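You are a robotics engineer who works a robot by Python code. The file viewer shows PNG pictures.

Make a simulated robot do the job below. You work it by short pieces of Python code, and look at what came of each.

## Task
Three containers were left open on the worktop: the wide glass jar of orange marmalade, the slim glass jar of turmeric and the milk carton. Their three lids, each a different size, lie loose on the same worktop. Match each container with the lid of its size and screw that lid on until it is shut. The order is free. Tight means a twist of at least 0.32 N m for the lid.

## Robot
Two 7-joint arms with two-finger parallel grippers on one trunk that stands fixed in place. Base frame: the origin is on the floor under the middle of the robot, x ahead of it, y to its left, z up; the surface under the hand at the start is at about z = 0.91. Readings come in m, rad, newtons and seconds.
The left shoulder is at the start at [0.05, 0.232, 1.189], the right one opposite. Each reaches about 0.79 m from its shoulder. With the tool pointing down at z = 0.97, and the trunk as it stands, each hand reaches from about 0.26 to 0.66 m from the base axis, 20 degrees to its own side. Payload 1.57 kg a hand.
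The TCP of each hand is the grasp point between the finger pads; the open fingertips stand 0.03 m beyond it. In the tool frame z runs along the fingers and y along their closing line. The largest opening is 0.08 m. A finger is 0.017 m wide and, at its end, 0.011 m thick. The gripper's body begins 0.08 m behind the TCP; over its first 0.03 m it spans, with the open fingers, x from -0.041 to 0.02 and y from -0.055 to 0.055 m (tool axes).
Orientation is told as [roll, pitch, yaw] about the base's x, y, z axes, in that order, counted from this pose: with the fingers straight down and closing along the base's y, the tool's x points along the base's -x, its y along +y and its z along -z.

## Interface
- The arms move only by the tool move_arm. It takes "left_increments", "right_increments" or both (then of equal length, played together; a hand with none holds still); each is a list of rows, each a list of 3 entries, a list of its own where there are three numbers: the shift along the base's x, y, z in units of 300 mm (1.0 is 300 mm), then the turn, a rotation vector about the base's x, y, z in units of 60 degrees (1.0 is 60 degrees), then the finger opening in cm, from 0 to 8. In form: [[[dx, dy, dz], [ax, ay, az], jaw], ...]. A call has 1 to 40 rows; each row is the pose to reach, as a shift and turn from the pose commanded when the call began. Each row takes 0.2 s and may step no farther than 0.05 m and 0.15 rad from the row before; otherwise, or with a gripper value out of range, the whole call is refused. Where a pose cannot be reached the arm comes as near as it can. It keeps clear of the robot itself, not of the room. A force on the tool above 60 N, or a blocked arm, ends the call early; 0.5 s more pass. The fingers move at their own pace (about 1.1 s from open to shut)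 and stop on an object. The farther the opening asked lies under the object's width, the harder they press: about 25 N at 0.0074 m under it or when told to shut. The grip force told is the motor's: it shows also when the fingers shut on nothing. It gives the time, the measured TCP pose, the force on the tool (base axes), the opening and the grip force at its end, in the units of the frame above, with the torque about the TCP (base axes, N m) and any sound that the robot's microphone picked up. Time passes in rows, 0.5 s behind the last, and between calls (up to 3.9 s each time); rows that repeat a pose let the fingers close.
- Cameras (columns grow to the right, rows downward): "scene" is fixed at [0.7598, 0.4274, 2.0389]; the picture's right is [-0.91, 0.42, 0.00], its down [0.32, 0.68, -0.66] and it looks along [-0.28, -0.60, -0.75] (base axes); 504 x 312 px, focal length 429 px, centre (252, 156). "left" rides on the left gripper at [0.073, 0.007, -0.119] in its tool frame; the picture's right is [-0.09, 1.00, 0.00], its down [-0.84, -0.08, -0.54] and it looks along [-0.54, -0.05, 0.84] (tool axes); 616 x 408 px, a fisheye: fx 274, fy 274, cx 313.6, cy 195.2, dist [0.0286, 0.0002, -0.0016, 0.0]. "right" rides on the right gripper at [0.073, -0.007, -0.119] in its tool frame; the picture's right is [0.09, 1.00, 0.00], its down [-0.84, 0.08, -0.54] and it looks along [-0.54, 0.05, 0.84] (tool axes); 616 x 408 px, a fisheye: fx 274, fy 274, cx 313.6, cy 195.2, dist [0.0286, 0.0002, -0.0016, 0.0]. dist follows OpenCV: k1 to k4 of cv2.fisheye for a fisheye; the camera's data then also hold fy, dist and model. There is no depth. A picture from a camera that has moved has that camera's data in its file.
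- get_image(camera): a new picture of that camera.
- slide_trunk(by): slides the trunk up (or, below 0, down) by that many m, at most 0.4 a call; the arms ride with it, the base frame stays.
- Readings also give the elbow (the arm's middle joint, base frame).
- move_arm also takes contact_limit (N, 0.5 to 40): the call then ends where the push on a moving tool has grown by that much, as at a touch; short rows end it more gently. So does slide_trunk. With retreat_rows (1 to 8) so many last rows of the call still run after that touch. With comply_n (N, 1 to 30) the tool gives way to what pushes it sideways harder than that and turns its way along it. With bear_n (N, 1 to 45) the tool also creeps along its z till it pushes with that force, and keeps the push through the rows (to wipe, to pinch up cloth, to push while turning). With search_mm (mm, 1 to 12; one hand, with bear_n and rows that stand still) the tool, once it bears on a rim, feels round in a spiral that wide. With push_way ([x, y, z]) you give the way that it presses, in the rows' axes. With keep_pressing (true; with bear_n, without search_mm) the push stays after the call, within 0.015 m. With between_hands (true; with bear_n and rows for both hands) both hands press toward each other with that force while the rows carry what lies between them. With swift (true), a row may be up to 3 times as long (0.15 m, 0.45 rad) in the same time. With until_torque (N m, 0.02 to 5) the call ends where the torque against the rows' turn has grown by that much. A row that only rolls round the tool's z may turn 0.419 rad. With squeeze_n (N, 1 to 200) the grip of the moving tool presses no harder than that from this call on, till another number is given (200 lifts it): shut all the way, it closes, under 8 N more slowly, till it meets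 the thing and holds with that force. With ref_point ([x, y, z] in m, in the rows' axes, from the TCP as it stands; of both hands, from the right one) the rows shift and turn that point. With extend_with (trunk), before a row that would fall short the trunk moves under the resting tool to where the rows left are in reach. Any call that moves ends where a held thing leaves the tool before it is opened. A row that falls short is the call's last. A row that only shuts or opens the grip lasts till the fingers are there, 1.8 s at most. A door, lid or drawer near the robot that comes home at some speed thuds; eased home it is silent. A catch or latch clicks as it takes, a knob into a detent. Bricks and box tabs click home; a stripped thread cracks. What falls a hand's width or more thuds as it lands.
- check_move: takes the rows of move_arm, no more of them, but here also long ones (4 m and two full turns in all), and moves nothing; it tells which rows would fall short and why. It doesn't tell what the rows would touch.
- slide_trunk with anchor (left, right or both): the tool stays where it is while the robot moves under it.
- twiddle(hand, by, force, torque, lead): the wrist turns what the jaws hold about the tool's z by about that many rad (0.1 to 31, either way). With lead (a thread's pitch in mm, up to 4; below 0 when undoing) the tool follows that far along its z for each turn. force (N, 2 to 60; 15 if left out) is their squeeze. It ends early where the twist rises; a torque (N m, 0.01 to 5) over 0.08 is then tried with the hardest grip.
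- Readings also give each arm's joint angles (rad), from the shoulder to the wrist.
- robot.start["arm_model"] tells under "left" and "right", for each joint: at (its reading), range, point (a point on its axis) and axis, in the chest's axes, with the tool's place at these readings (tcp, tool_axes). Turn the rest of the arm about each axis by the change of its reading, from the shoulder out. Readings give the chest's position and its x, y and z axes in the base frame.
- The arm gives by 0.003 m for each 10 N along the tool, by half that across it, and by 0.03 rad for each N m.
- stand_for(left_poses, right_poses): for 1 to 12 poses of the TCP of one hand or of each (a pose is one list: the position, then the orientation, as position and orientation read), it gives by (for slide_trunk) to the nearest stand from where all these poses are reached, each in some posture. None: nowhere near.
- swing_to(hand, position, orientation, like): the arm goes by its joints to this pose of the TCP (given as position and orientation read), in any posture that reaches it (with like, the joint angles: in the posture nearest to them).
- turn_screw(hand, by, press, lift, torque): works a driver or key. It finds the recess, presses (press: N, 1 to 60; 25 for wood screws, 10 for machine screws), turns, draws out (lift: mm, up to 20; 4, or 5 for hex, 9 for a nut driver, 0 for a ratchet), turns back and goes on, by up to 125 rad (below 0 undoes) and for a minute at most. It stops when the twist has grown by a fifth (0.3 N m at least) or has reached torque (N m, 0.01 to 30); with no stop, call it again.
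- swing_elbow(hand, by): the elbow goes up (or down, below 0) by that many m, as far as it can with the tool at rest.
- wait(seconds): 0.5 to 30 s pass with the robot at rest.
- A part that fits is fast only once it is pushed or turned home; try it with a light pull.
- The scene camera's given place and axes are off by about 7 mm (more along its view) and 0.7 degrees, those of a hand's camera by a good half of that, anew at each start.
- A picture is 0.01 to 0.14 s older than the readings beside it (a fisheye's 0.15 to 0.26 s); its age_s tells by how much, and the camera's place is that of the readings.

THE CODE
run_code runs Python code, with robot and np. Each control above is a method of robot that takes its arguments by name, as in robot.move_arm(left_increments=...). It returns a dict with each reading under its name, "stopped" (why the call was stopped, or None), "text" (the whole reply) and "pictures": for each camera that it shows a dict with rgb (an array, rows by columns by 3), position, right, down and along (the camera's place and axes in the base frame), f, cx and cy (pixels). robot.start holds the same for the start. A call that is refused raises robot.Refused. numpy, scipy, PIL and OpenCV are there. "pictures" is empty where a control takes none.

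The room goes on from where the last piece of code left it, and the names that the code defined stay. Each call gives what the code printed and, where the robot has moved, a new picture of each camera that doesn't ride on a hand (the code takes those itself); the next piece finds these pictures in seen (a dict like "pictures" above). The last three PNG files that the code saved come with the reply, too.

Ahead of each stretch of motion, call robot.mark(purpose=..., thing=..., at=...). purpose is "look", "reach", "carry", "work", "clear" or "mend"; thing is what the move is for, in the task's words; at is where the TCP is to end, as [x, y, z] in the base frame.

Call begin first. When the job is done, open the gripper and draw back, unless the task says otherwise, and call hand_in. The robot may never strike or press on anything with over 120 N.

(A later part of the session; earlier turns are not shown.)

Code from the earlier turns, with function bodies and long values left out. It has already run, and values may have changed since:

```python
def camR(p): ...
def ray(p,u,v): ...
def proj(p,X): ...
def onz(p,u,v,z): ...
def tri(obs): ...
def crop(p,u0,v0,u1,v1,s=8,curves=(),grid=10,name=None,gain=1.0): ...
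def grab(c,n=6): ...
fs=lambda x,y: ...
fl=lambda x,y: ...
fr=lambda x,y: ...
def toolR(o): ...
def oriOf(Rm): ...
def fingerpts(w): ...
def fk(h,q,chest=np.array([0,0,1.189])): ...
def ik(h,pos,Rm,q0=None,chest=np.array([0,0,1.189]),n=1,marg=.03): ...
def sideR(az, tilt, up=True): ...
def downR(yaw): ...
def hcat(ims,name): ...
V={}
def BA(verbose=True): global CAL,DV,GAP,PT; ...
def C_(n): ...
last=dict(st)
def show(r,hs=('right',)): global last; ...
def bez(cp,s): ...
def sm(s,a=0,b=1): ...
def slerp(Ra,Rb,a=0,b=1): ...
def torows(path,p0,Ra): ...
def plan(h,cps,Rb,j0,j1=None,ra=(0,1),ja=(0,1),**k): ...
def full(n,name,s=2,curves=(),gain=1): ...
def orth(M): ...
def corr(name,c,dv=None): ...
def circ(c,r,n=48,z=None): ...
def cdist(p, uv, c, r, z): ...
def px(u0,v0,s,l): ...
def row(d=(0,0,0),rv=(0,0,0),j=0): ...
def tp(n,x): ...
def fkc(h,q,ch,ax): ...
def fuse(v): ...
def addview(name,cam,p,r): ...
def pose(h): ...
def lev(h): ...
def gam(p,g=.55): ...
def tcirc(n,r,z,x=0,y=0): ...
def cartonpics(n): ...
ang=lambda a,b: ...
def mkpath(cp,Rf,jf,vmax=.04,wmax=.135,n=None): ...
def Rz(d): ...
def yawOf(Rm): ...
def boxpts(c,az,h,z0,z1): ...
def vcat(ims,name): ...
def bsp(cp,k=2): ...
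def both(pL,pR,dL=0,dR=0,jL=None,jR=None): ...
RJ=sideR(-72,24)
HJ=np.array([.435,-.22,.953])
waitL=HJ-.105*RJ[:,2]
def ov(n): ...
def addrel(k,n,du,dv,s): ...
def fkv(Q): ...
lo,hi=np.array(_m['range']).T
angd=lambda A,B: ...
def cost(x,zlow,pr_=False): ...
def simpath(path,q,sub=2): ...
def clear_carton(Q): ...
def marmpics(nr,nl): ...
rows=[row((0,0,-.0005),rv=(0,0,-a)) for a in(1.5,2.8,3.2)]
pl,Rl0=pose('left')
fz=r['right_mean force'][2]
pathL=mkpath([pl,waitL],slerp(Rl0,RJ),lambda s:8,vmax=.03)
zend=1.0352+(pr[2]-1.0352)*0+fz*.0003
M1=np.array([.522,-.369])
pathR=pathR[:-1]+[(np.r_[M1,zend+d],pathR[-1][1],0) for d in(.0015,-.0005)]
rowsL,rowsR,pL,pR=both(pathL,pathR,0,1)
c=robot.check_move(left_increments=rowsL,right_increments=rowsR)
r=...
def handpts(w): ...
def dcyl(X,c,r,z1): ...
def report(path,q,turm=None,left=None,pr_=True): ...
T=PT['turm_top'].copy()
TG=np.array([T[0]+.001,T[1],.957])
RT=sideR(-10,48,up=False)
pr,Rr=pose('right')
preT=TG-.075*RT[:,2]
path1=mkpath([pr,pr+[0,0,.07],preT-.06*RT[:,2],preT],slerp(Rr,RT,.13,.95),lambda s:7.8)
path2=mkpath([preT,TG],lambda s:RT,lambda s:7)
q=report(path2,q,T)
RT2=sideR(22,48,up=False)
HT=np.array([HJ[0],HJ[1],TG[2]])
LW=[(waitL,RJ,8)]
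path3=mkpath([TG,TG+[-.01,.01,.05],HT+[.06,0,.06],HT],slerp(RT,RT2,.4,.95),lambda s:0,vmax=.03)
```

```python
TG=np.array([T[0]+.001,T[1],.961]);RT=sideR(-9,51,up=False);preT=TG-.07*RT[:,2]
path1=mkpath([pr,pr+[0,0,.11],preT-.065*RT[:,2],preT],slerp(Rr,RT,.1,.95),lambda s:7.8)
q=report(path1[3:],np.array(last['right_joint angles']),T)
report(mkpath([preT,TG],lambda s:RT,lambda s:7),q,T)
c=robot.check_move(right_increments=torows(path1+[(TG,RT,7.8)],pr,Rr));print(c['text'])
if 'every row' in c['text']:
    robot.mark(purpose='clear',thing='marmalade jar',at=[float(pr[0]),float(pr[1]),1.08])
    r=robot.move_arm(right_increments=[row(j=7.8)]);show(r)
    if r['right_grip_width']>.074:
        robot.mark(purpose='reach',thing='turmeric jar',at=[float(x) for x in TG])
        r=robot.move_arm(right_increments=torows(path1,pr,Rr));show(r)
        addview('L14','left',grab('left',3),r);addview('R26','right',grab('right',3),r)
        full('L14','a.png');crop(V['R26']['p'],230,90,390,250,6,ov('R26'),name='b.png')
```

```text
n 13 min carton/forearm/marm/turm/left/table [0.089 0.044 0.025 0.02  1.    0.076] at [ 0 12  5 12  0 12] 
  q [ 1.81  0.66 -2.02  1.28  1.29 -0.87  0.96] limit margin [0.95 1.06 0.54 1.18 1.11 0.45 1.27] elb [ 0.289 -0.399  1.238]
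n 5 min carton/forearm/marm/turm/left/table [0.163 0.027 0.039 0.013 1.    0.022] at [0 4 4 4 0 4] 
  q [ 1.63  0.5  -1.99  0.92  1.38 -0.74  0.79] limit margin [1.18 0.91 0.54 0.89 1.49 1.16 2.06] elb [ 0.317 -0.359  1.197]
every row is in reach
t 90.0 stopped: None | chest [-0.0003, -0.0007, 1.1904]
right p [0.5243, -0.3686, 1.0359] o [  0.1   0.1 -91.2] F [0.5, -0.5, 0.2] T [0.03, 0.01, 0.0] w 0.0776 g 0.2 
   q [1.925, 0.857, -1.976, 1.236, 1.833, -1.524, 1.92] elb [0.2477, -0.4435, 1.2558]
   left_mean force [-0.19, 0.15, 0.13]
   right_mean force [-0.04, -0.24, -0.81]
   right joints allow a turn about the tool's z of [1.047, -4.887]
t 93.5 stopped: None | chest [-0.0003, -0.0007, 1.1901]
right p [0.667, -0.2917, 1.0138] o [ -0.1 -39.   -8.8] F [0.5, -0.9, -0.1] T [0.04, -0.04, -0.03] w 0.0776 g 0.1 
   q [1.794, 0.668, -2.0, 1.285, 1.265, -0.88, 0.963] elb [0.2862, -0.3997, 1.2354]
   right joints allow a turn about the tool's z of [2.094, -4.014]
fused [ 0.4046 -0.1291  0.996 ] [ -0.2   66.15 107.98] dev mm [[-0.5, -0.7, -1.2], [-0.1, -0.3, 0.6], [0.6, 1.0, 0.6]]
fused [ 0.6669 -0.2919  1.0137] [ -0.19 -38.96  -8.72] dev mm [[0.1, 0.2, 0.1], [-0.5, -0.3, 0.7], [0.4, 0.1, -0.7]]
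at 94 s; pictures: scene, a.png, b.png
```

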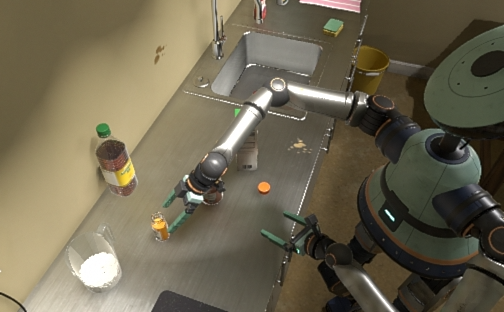

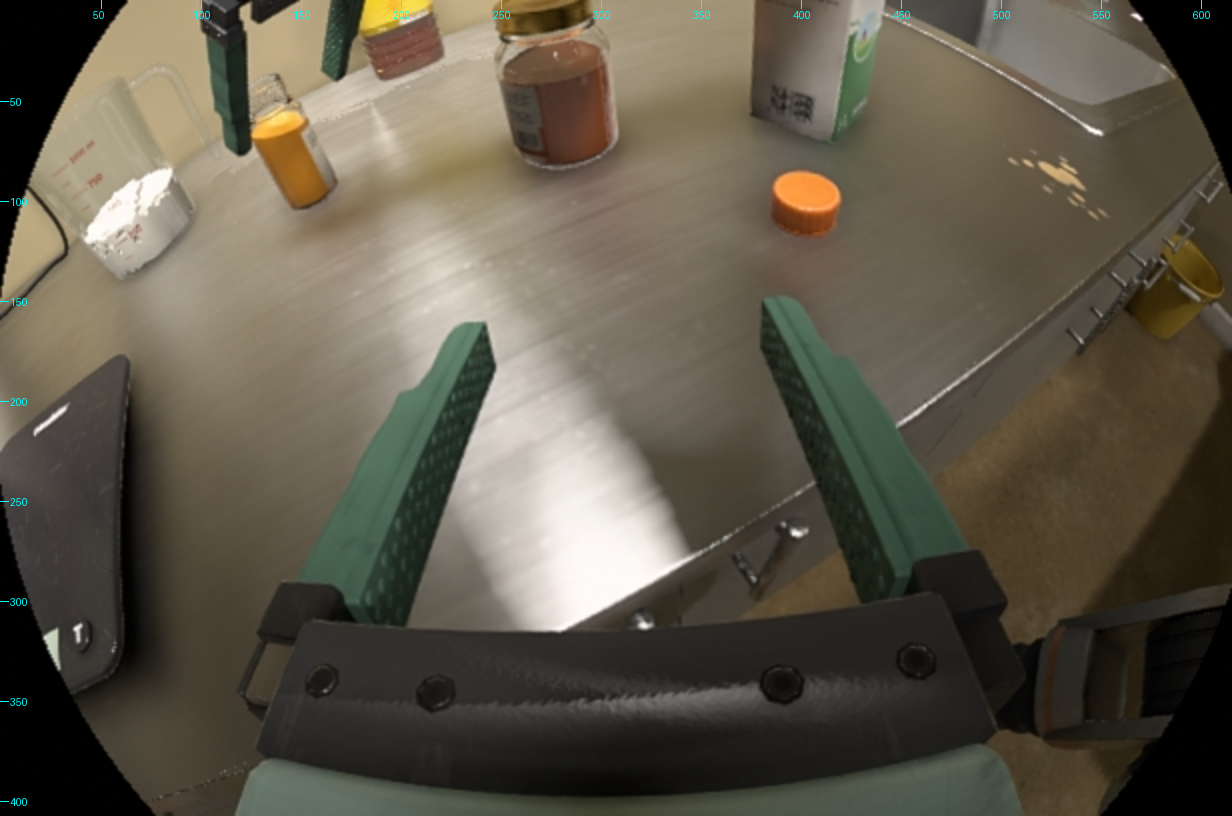

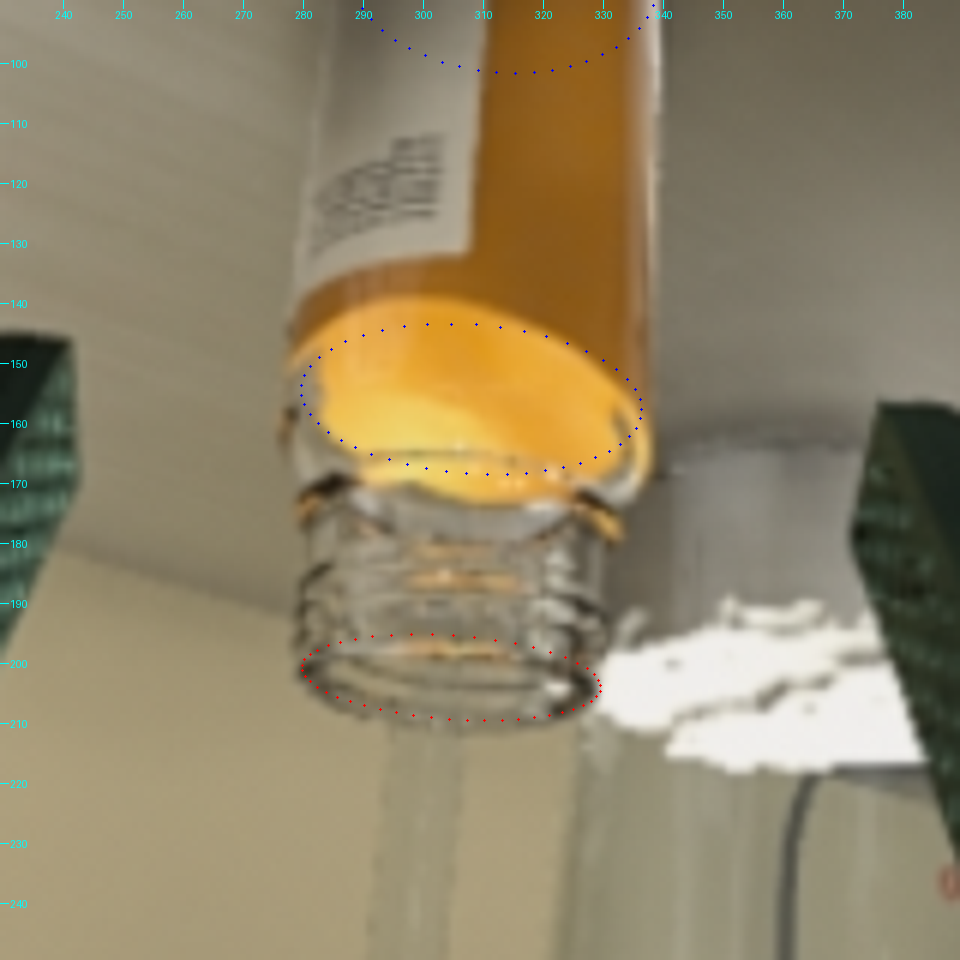

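```python
rows,path=plan('right',[TG],RT,7.75,5.8,vmax=.025)
r=robot.move_arm(right_increments=rows);show(r)
pr,Rr=pose('right');off=(TG-pr)@Rr[:,1];print(pr,'off',off)
if r['stopped'] is None:
    d=Rr[:,1]*off*.7
    r=robot.move_arm(right_increments=[row(d,j=5.2),row(d,j=0)] if abs(off)>.0012 else [row(j=0)]);show(r)
    addview('L15','left',grab('left',3),r);addview('R27','right',grab('right',3),r)
    full('L15','a.png');full('R27','b.png',curves=ov('R27'))
```

```text
t 95.0 stopped: None | chest [-0.0003, -0.0001, 1.187]
right p [0.7103, -0.2969, 0.9607] o [ -0.1 -38.8  -8.9] F [1.2, 0.5, -0.4] T [-0.04, 0.0, 0.0] w 0.0587 g 0.1 
   q [1.628, 0.508, -1.983, 0.927, 1.368, -0.749, 0.789] elb [0.3161, -0.3585, 1.1953]
   right joints allow a turn about the tool's z of [2.269, -3.84]
[ 0.7105 -0.2976  0.9594] off -0.0009830771587185925
t 96.0 stopped: None | chest [-0.0003, -0.0, 1.187]
right p [0.7105, -0.2969, 0.9607] o [ -0.1 -38.8  -8.9] F [0.0, -0.4, 0.1] T [-0.01, 0.02, 0.0] w 0.0413 g 25.4 
   q [1.627, 0.508, -1.983, 0.927, 1.368, -0.747, 0.789] elb [0.3161, -0.3585, 1.1953]
   left_mean force [-0.07, -0.19, -0.11]
   right_mean force [0.2, -0.28, -0.04]
   right joints allow a turn about the tool's z of [2.269, -3.84]
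fused [ 0.4045 -0.1287  0.995 ] [ -0.16  66.15 108.01] dev mm [[-0.4, -1.1, -0.2], [-0.2, 0.6, -1.5], [0.7, 0.6, 1.7]]
fused [ 0.7106 -0.2974  0.9592] [ -0.01 -38.89  -8.9 ] dev mm [[-0.1, 0.5, 1.5], [-0.2, -0.2, -0.6], [0.4, -0.3, -0.9]]
at 96 s; pictures: scene, a.png, b.png
```

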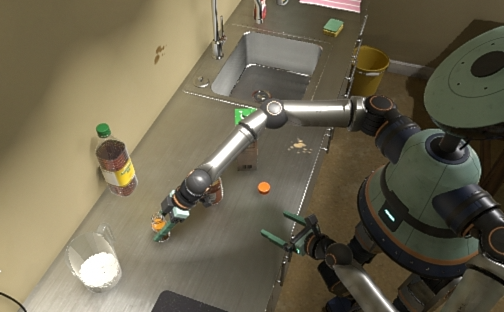

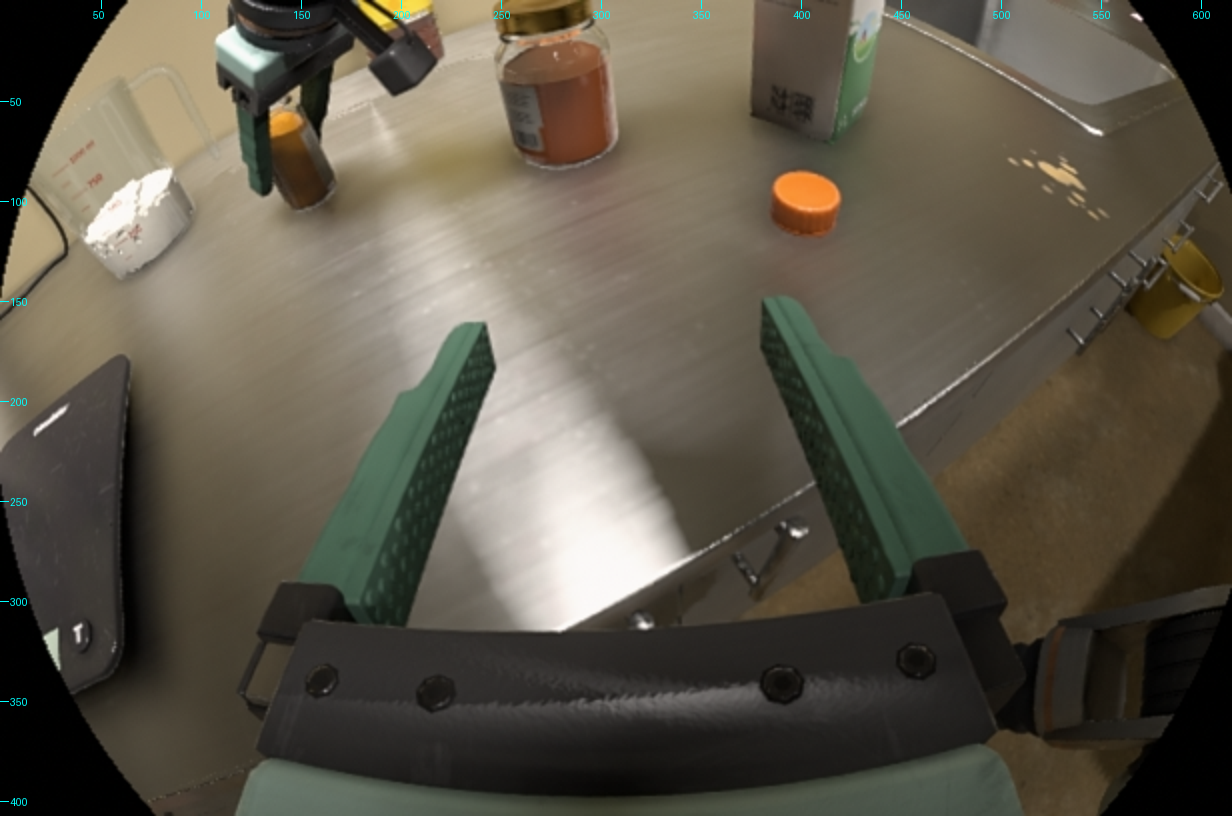

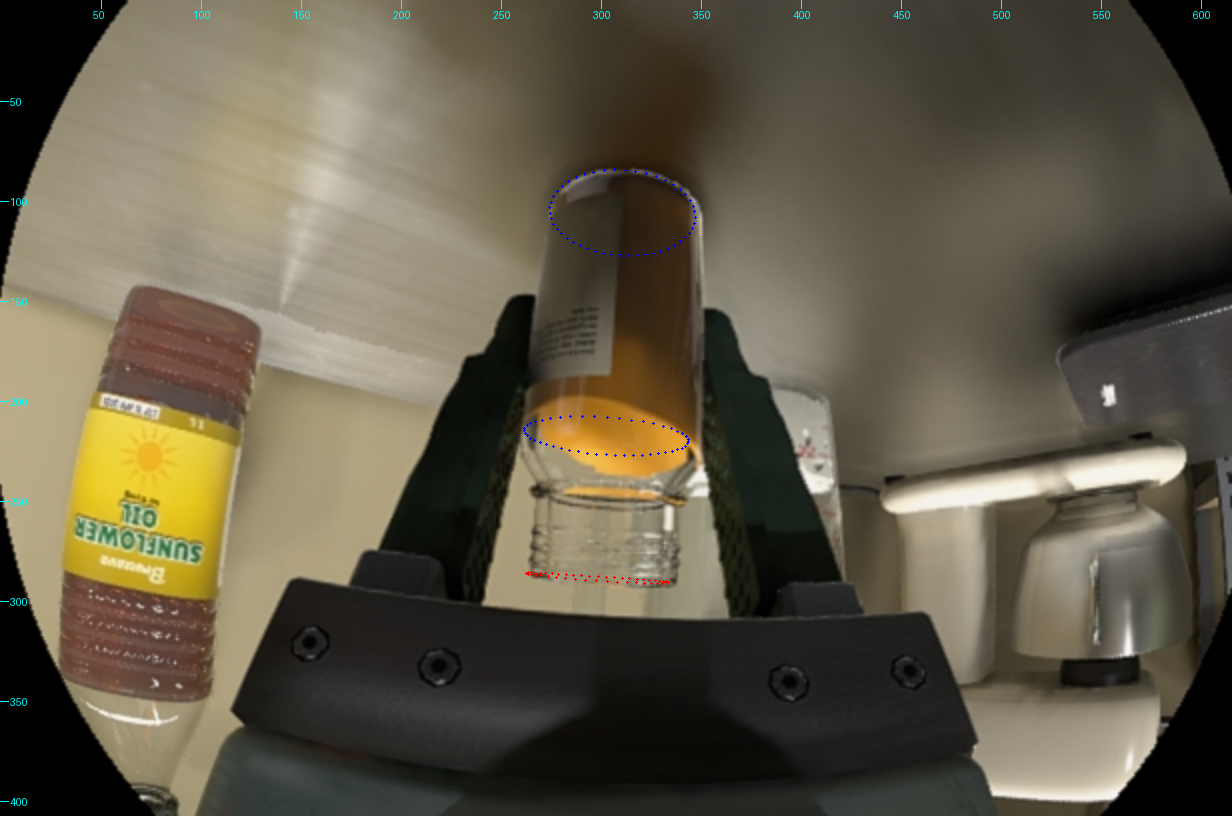

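```python
pr,Rr=pose('right');TURM0=pr.copy();RT0=Rr.copy()
HT=np.array([.448,-.226,pr[2]]);RT2=Rz(30)@Rr
path3=mkpath([pr,pr+[-.01,.012,.05],HT+[.05,0,.06],HT+[0,0,.005]],slerp(Rr,RT2,.4,.95),lambda s:0,vmax=.028);q3=report(path3,np.array(last['right_joint angles']),None,LW)
rows=torows(path3,pr,Rr);c=robot.check_move(right_increments=rows);print(c['text'])
if 'every row' in c['text']:
    robot.mark(purpose='carry',thing='turmeric jar to where both hands reach it',at=[float(x) for x in HT])
    r=robot.move_arm(right_increments=rows);show(r)
    if r['stopped'] is None:
        r=robot.move_arm(right_increments=[row((0,0,-z*1e-3)) for z in np.arange(2,10,1.)],contact_limit=2.5);show(r)
    addview('L16','left',grab('left',3),r);addview('R28','right',grab('right',3),r)
    full('L16','a.png');full('R28','b.png')
```

```text
n 14 min carton/forearm/marm/turm/left/table [0.086 0.028 0.041 1.    0.033 0.025] at [11  0  5  0 13 13] 
  q [ 1.89  1.18 -2.18  2.26  0.87 -0.79  1.01] limit margin [1.04 0.92 0.39 0.26 1.51 1.09 1.82] elb [ 0.174 -0.499  1.218]
every row is in reach
t 99.2 stopped: None | chest [-0.0002, -0.0003, 1.1909]
right p [0.4467, -0.2268, 0.9673] o [  0.2 -39.4  21. ] F [0.5, -0.7, -1.7] T [-0.01, -0.01, -0.02] w 0.0413 g 25.0 
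   q [1.847, 1.204, -2.126, 2.258, 0.874, -0.801, 0.986] elb [0.1663, -0.5013, 1.2129]
   right joints allow a turn about the tool's z of [2.094, -4.189]
t 101.1 stopped: stopped in row 7 (right hand): the force on the tool changed by as much as was asked; the commanded pose now lies on the row's line, as far along as the tool got | chest [-0.0002, -0.0002, 1.1908]
right p [0.4487, -0.2274, 0.9609] o [  0.2 -39.3  21. ] F [0.7, -0.3, -0.2] T [0.02, 0.01, 0.02] w 0.0413 g 24.8 
   q [1.827, 1.197, -2.126, 2.251, 0.852, -0.792, 1.0] elb [0.1721, -0.4961, 1.2096]
   right joints allow a turn about the tool's z of [2.094, -4.189]
   stopped in row 7 (right hand) the force on the tool changed by as much as was asked; the commanded pose now lies on the row's line, as far along as the tool got
fused [ 0.4046 -0.129   0.9958] [ -0.22  66.15 107.94] dev mm [[-0.5, -0.8, -1.0], [-0.2, 0.0, 0.2], [0.7, 0.8, 0.8]]
fused [ 0.4486 -0.227   0.961 ] [  0.26 -39.29  20.91] dev mm [[0.1, -0.4, -0.1], [-0.3, 0.2, 0.6], [0.2, 0.2, -0.5]]
at 101 s; pictures: scene, a.png, b.png
```

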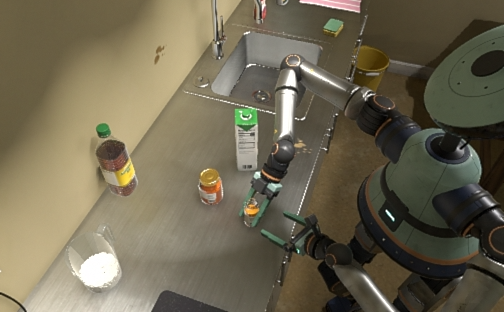

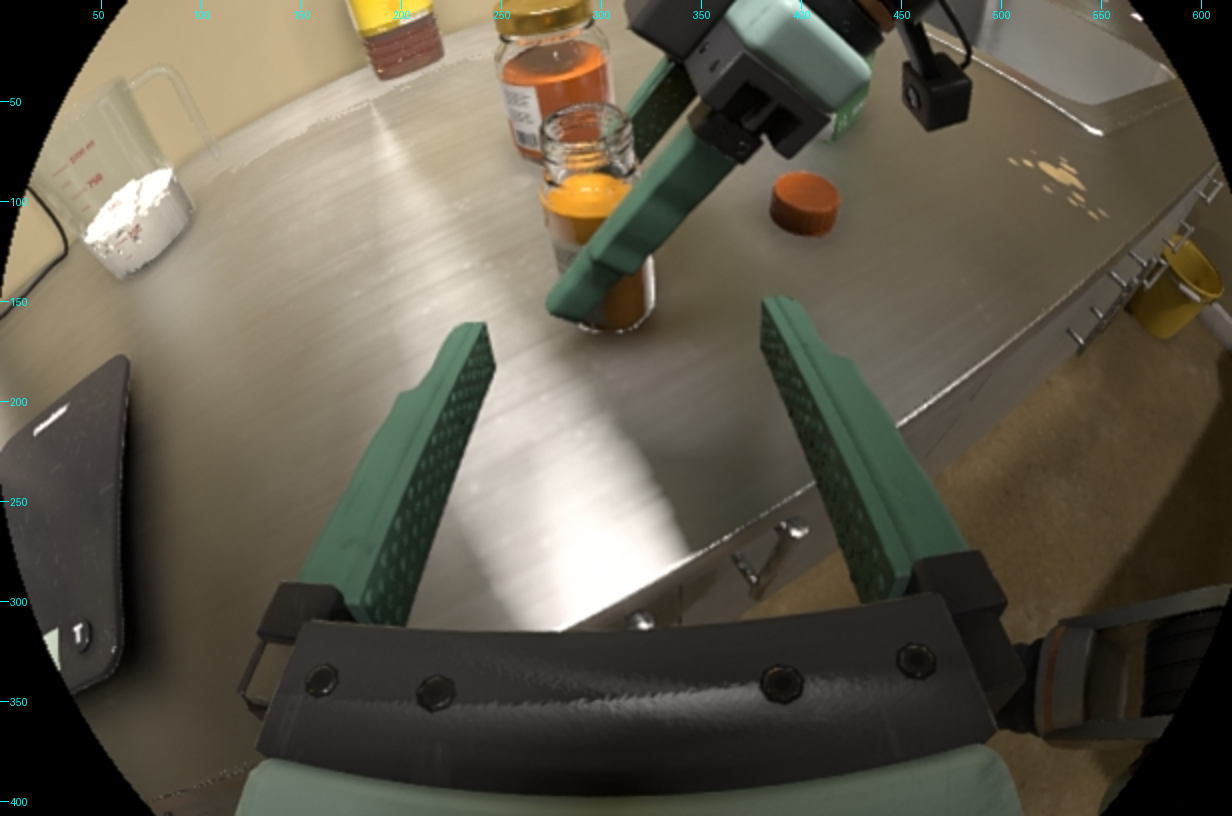

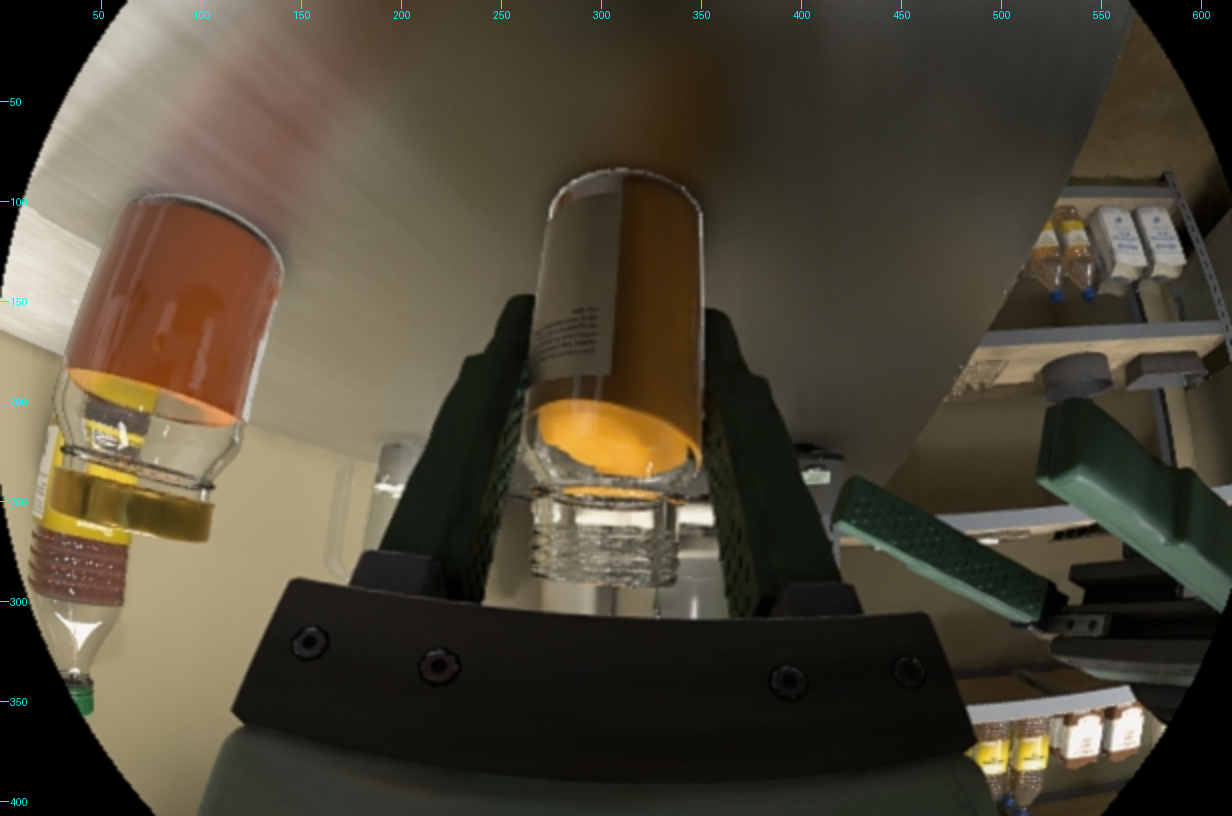

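```python
pr,Rr=pose('right');pl,Rl0=pose('left');O=PT['orange'];JT=np.array([pr[0],pr[1],1.0095]);q=np.array(last['right_joint angles'])
HL=np.array([JT[0],JT[1],.949])
pathL=mkpath([pl,HL-.06*RJ[:,2],HL],slerp(Rl0,RJ),lambda s:8-2.2*sm(s,.3,1),vmax=.025)
for yw in(20,0,-25):
    pathR=mkpath(bsp([pr,pr-.06*Rr[:,2],[.385,-.275,1.035],[O[0],O[1],1.02],[O[0],O[1],.968]]),slerp(Rr,downR(yw),.1,.85),lambda s:6.6-.8*sm(s,.5,1),vmax=.03)
    rowsL,rowsR,pL,pR=both(pathL,pathR,4,0)
    print(yw);q1=report(pR+[(np.r_[O[:2],.943],downR(yw),5)],q,JT,pL)
    p0=np.r_[O[:2],.943]
    pth=mkpath([p0,p0+[0,0,.1],[JT[0],JT[1],1.1],[JT[0],JT[1],1.058]],lambda s:downR(yw+(195-yw)*s),lambda s:0)
    q2=report(pth,q1,JT,[(HL,RJ,4.2)])
    report([(np.r_[JT[:2],1.03],downR(195-a),0) for a in range(0,310,8)],q2,None,[(HL,RJ,4.2)])
```

```text
20
n 13 min carton/forearm/marm/turm/left/table [0.029 0.016 0.069 0.01  0.029 0.003] at [12 12 12  1  0 12] 
  q [ 1.98  1.24 -2.17  2.09  1.58 -1.32  0.46] limit margin [0.81 1.23 0.39 0.16 1.16 0.53 2.03] elb [ 0.156 -0.505  1.223]
n 26 min carton/forearm/marm/turm/left/table [0.003 0.017 0.068 0.015 0.021 0.007] at [ 6  0  1 12 25  0] 
  q [ 1.96  0.82 -1.83  1.73  1.84 -1.56 -2.53] limit margin [0.86 1.22 0.4  0.42 0.99 0.44 0.47] elb [ 0.251 -0.434  1.266]
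n 39 min carton/forearm/marm/turm/left/table [0.099 0.073 0.087 1.    0.02  0.09 ] at [17  0  0  0 17  0] 
  q [ 2.23  0.69 -2.31  1.75  2.03 -1.24  2.69] limit margin [0.73 1.09 0.25 0.76 0.83 0.51 0.31] elb [ 0.244 -0.408  1.324]
0
n 13 min carton/forearm/marm/turm/left/table [0.029 0.015 0.073 0.009 0.029 0.003] at [10 12  0  2  0 12] 
  q [ 1.97  1.24 -2.16  2.09  1.58 -1.33  0.81] limit margin [0.82 1.24 0.4  0.16 1.15 0.52 2.03] elb [ 0.156 -0.506  1.222]
n 28 min carton/forearm/marm/turm/left/table [0.009 0.017 0.076 0.016 0.021 0.007] at [ 7  0  2 27 27  0] 
  q [ 1.95  0.82 -1.81  1.73  1.83 -1.57 -2.52] limit margin [0.87 1.22 0.41 0.42 0.99 0.43 0.48] elb [ 0.252 -0.434  1.263]
n 39 min carton/forearm/marm/turm/left/table [0.099 0.071 0.087 1.    0.02  0.09 ] at [17  0  0  0 17  0] 
  q [ 2.2   0.71 -2.26  1.75  2.   -1.27  2.71] limit margin [0.76 1.11 0.3  0.76 0.86 0.5  0.29] elb [ 0.245 -0.413  1.316]
-25
n 14 min carton/forearm/marm/turm/left/table [0.026 0.015 0.073 0.007 0.029 0.003] at [12 13  0  2  0 13] 
  q [ 1.96  1.25 -2.14  2.09  1.57 -1.33  1.25] limit margin [0.84 1.25 0.42 0.15 1.16 0.52 1.75] elb [ 0.156 -0.506  1.22 ]
n 32 min carton/forearm/marm/turm/left/table [0.017 0.016 0.084 0.016 0.021 0.007] at [10  0 10 31 31  0] 
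  q [ 1.92  0.82 -1.78  1.73  1.81 -1.59 -2.52] limit margin [0.89 1.22 0.43 0.42 1.   0.41 0.48] elb [ 0.253 -0.435  1.259]
n 39 min carton/forearm/marm/turm/left/table [0.099 0.068 0.087 1.    0.02  0.09 ] at [17  0  0  0 17  0] 
  q [ 2.16  0.74 -2.2   1.75  1.96 -1.31  2.73] limit margin [0.81 1.14 0.36 0.76 0.9  0.48 0.28] elb [ 0.247 -0.418  1.306]
at 101 s; pictures: none, as the robot has not moved
```

```python
HL=np.array([JT[0],JT[1],.946])-.008*RJ[:,2]
pathL=mkpath([pl,HL-.06*RJ[:,2],HL],slerp(Rl0,RJ),lambda s:8-2.2*sm(s,.3,1),vmax=.025)
pathR=mkpath(bsp([pr,pr-.065*Rr[:,2],[.385,-.27,1.04],[O[0],O[1],1.03],[O[0],O[1],.985]]),slerp(Rr,downR(20),.1,.85),lambda s:6.8-1*sm(s,.5,1),vmax=.03)
rowsL,rowsR,pL,pR=both(pathL,pathR,4,0);report(pR,q,JT,pL)
c=robot.check_move(left_increments=rowsL,right_increments=rowsR);print(c['text'])
if 'every row' in c['text']:
    robot.mark(purpose='clear',thing='turmeric jar',at=[float(x) for x in pr-.065*Rr[:,2]])
    r=robot.move_arm(right_increments=[row(j=6.8)]);show(r)
    if r['right_grip_width']>.064:
        robot.mark(purpose='reach',thing='orange lid (right hand) and turmeric jar to hold (left hand)',at=[float(O[0]),float(O[1]),.944])
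        r=robot.move_arm(left_increments=rowsL,right_increments=rowsR);show(r,('right','left'))
        addview('L17','left',grab('left',3),r);addview('R29','right',grab('right',3),r)
        def jov(n): return [(proj(C_(n),circ(JT,.0168)),'red'),(proj(C_(n),circ(JT,.0218,z=.915)),'blue'),(proj(C_(n),circ(JT,.0218,z=.975)),'blue')]
        full('L17','a.png',curves=jov('L17'));full('R29','b.png',curves=jov('R29')+ov('R29')[-3:])
        print(clear_carton(np.array([r['right_joint angles']]))[0])
```

```text
n 12 min carton/forearm/marm/turm/left/table [0.029 0.036 0.072 0.011 0.028 0.029] at [10 10  0  1  0  0] 
  q [ 2.07  1.26 -2.12  2.1   1.67 -1.44  0.45] limit margin [0.8  1.23 0.44 0.15 1.12 0.5  2.03] elb [ 0.149 -0.507  1.231]
every row is in reach
t 101.8 stopped: None | chest [-0.0002, -0.0002, 1.1908]
right p [0.4487, -0.2274, 0.9609] o [  0.2 -39.3  21. ] F [0.7, -0.5, -0.2] T [0.01, 0.01, -0.02] w 0.0684 g 0.0 
   q [1.827, 1.197, -2.126, 2.251, 0.852, -0.792, 1.0] elb [0.1721, -0.4961, 1.2096]
   left_mean force [0.07, 0.08, -0.34]
   right_mean force [-0.13, 0.03, 0.03]
   right joints allow a turn about the tool's z of [2.094, -4.189]
t 104.6 stopped: None | chest [-0.0002, -0.0002, 1.1909]
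right p [0.36, -0.3181, 0.9856] o [-0.2  0.1 19.8] F [-0.1, -0.4, -0.5] T [0.0, 0.0, -0.03] w 0.0578 g 0.0 
   q [2.061, 1.258, -2.11, 2.107, 1.658, -1.442, 0.454] elb [0.1474, -0.5061, 1.2301]
left p [0.4465, -0.218, 0.9492] o [  0.   66.1 107.8] F [0.3, 0.0, 0.7] T [0.0, 0.02, -0.04] w 0.0587 g 0.0 
   q [1.108, 0.091, -1.536, 1.459, -2.321, 0.374, 0.321] elb [0.3136, 0.2385, 1.0589]
   left joints allow a turn about the tool's z of [4.189, -1.571]
   right joints allow a turn about the tool's z of [2.443, -3.316]
fused [ 0.4469 -0.2188  0.9493] [  0.    66.14 107.87] dev mm [[-0.4, 0.8, -0.1], [-0.3, -0.2, 0.0], [0.6, -0.6, 0.1]]
fused [ 0.3601 -0.3186  0.9856] [-0.24  0.13 19.89] dev mm [[-0.1, 0.5, 0.0], [-0.5, -0.2, 0.5], [0.6, -0.3, -0.5]]
[0.032]
at 105 s; pictures: scene, a.png, b.png
```

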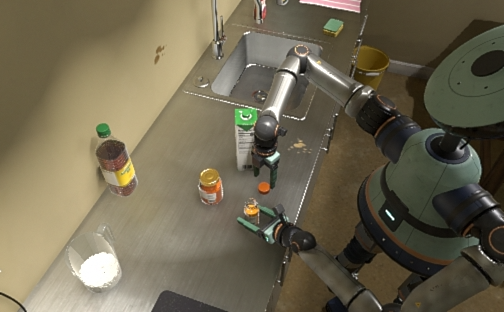

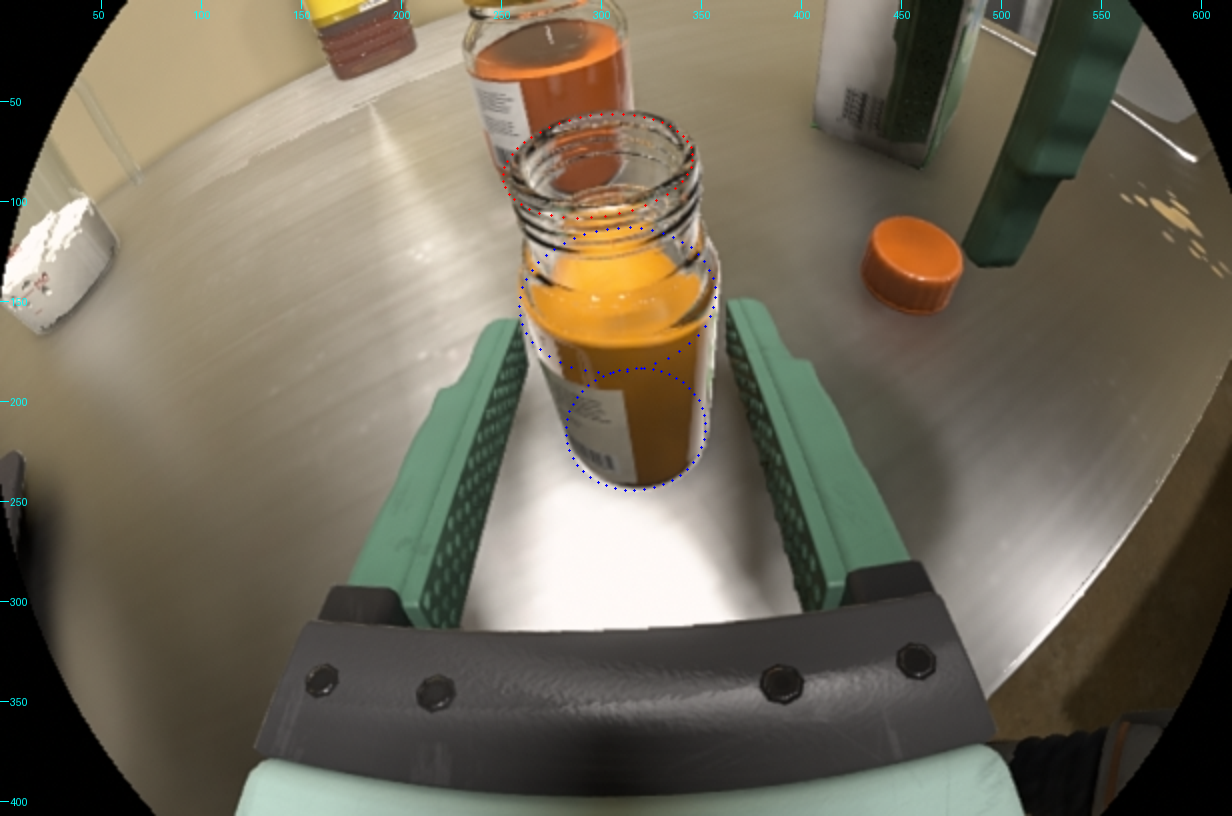

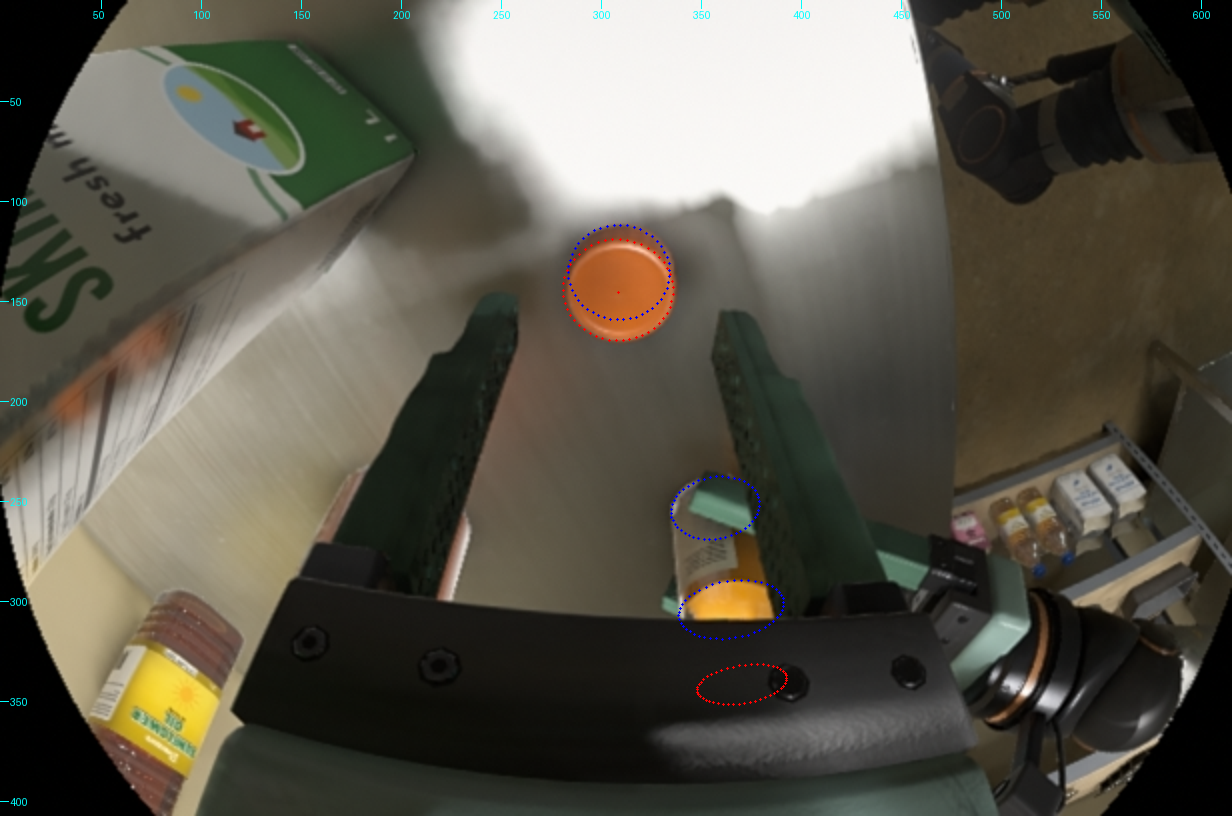

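```python
r=robot.swing_elbow(hand='right',by=.05);show(r)
rowsR,pathR=plan('right',[[O[0],O[1]+.0003,.965],[O[0],O[1]+.0003,.944]],downR(20),5.8,4.8,vmax=.018)
report(pathR,np.array(last['right_joint angles']),JT,[(HL,RJ,4.2)])
pl,Rl_=pose('left');d=Rl_[:,1]*.001
rowsL=[row(d,j=5.2)]+[row(d,j=0)]*(len(rowsR)-1)
r=robot.move_arm(left_increments=rowsL,right_increments=rowsR);show(r,('right','left'))
addview('L18','left',grab('left',3),r);addview('R30','right',grab('right',3),r)
n='R30';h=V[n]['tcp'][2]-.91
crop(gam(V[n]['p'],.8),240,110,380,220,9,[(tcirc(n,.0193,h),'red'),(tcirc(n,.0188,h-.017),'cyan')],name='a.png')
crop(V['L18']['p'],230,40,380,250,5,jov('L18'),name='b.png')
```

```text
t 105.8 stopped: None | chest [-0.0002, -0.0003, 1.1906]
right p [0.3602, -0.3182, 0.9856] o [-0.2  0.1 19.8] F [0.7, -0.1, -0.3] T [0.0, 0.0, 0.0] w 0.0578 g 0.0 
   q [2.428, 1.126, -2.566, 2.105, 1.77, -1.251, 0.426] elb [0.1526, -0.4949, 1.2856]
n 5 min carton/forearm/marm/turm/left/table [0.029 0.022 0.07  0.052 0.068 0.004] at [0 4 4 4 1 4] 
  q [ 2.32  1.1  -2.59  2.09  1.69 -1.13  0.45] limit margin [ 0.55  1.44 -0.03  0.41  1.1   0.77  2.55] elb [ 0.166 -0.49   1.273]
t 107.1 stopped: None | chest [-0.0002, -0.0002, 1.1908]
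right p [0.3625, -0.319, 0.9444] o [ 0.3 -0.2 20. ] F [-0.6, -0.9, -1.7] T [-0.02, -0.04, 0.03] w 0.0492 g 0.1 
   q [2.143, 1.194, -2.375, 2.089, 1.621, -1.241, 0.456] elb [0.1615, -0.5021, 1.243]
left p [0.4472, -0.2204, 0.9483] o [ -0.1  66.1 107.8] F [0.2, 1.4, 0.5] T [0.0, 0.0, 0.0] w 0.0414 g 24.6 
   q [1.122, 0.089, -1.553, 1.457, -2.337, 0.365, 0.354] elb [0.3132, 0.237, 1.0617]
   left joints allow a turn about the tool's z of [4.189, -1.571]
   right joints allow a turn about the tool's z of [2.443, -3.316]
fused [ 0.4469 -0.22    0.949 ] [  0.01  66.15 108.02] dev mm [[0.3, -0.4, -0.7], [0.1, 0.4, 0.3], [-0.4, -0.0, 0.5]]
fused [ 0.3618 -0.3197  0.9433] [ 0.18 -0.17 19.93] dev mm [[0.7, 0.7, 1.1], [-0.3, 0.1, 0.3], [-0.4, -0.8, -1.4]]
at 107 s; pictures: scene, a.png, b.png
```

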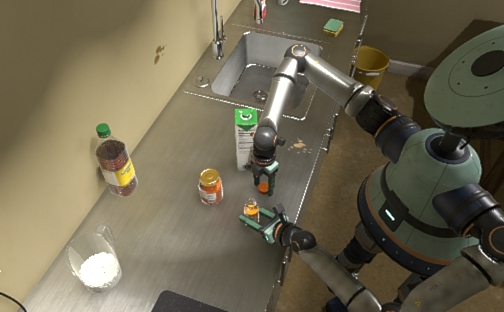

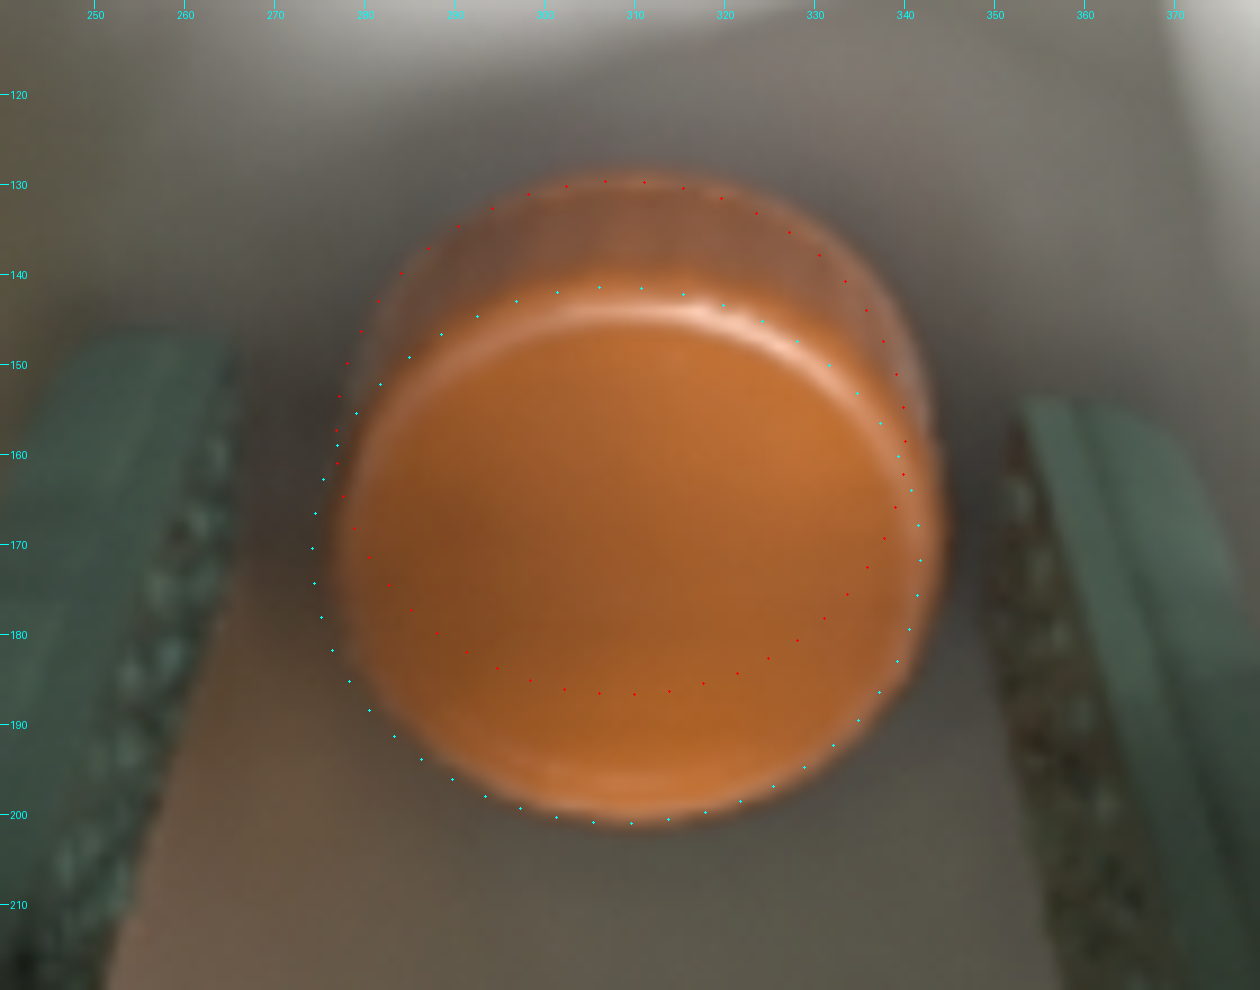

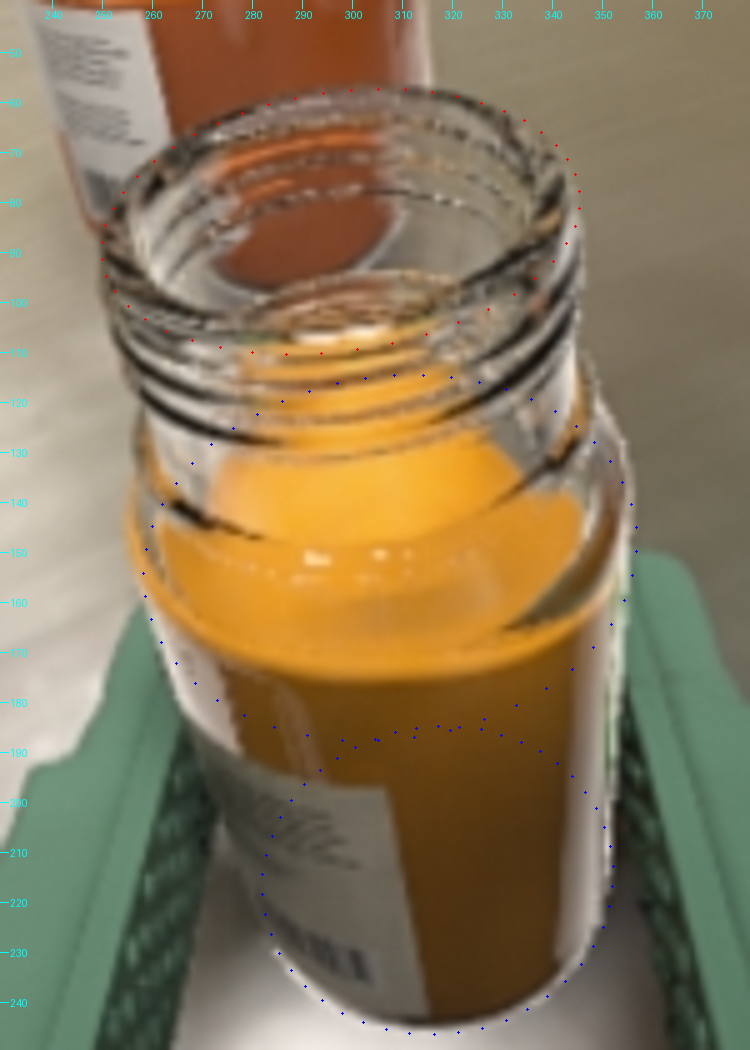

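```python
r=robot.move_arm(right_increments=[row(j=0)]);show(r)
addview('R31','right',grab('right',3),r)
n='R31';HO=V[n]['tcp'][2]-.91
crop(gam(V[n]['p'],.8),240,110,380,220,9,[(tcirc(n,.0193,HO),'red'),(tcirc(n,.0188,HO-.017),'cyan')],name='a.png')
pr,Rr=pose('right');q=np.array(last['right_joint angles'])
zh=JT[2]+HO+.012
pth=mkpath(bsp([pr,pr+[.002,.01,.09],[.395,-.27,1.08],[JT[0],JT[1],1.075],[JT[0],JT[1],zh]]),slerp(Rr,downR(197),.16,.97),lambda s:0)
q2=report(pth,q,JT,[(HL,RJ,4.2)]);rows=torows(pth,pr,Rr)
print([(np.linalg.norm(p_[:2]-JT[:2]).round(3).item(),(p_[2]-HO-JT[2]).round(3).item(),round(yawOf(R_))) for p_,R_,_ in pth])
print(robot.check_move(right_increments=rows)['text'])
```

```text
t 108.1 stopped: None | chest [-0.0002, -0.0002, 1.1908]
right p [0.3625, -0.319, 0.9443] o [ 0.3 -0.2 20. ] F [-0.1, 0.7, -0.5] T [-0.02, 0.01, -0.05] w 0.0381 g 24.4 
   q [2.143, 1.194, -2.375, 2.089, 1.621, -1.239, 0.456] elb [0.1615, -0.5021, 1.243]
   left_mean force [-0.38, 0.24, 0.19]
   right_mean force [0.05, -0.19, 0.01]
   right joints allow a turn about the tool's z of [2.443, -3.316]
fused [ 0.3619 -0.3195  0.9433] [ 0.2  -0.2  19.93] dev mm [[0.6, 0.5, 1.0], [-0.1, 0.3, 0.4], [-0.5, -0.9, -1.4]]
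n 28 min carton/forearm/marm/turm/left/table [0.023 0.023 0.071 0.013 0.028 0.017] at [ 6  0  0 27 27  0] 
  q [ 2.02  0.8  -1.92  1.73  1.87 -1.51 -2.57] limit margin [0.65 1.21 0.21 0.42 0.92 0.49 0.43] elb [ 0.249 -0.431  1.277]
[(0.125, -0.086, 20), (0.121, -0.057, 20), (0.114, -0.025, 22), (0.11, -0.015, 29), (0.106, -0.005, 37), (0.102, 0.003, 45), (0.097, 0.01, 52), (0.092, 0.015, 60), (0.087, 0.019, 67), (0.081, 0.023, 75), (0.076, 0.027, 82), (0.07, 0.029, 90), (0.064, 0.032, 97), (0.057, 0.033, 105), (0.051, 0.034, 113), (0.044, 0.035, 120), (0.037, 0.035, 128), (0.03, 0.034, 135), (0.024, 0.033, 143), (0.018, 0.032, 150), (0.013, 0.03, 158), (0.009, 0.028, 166), (0.006, 0.026, 173), (0.003, 0.023, -179), (0.002, 0.02, -172), (0.001, 0.017, -166), (0.0, 0.014, -163), (0.0, 0.012, -163)]
every row is in reach
at 108 s; pictures: scene, a.png
```

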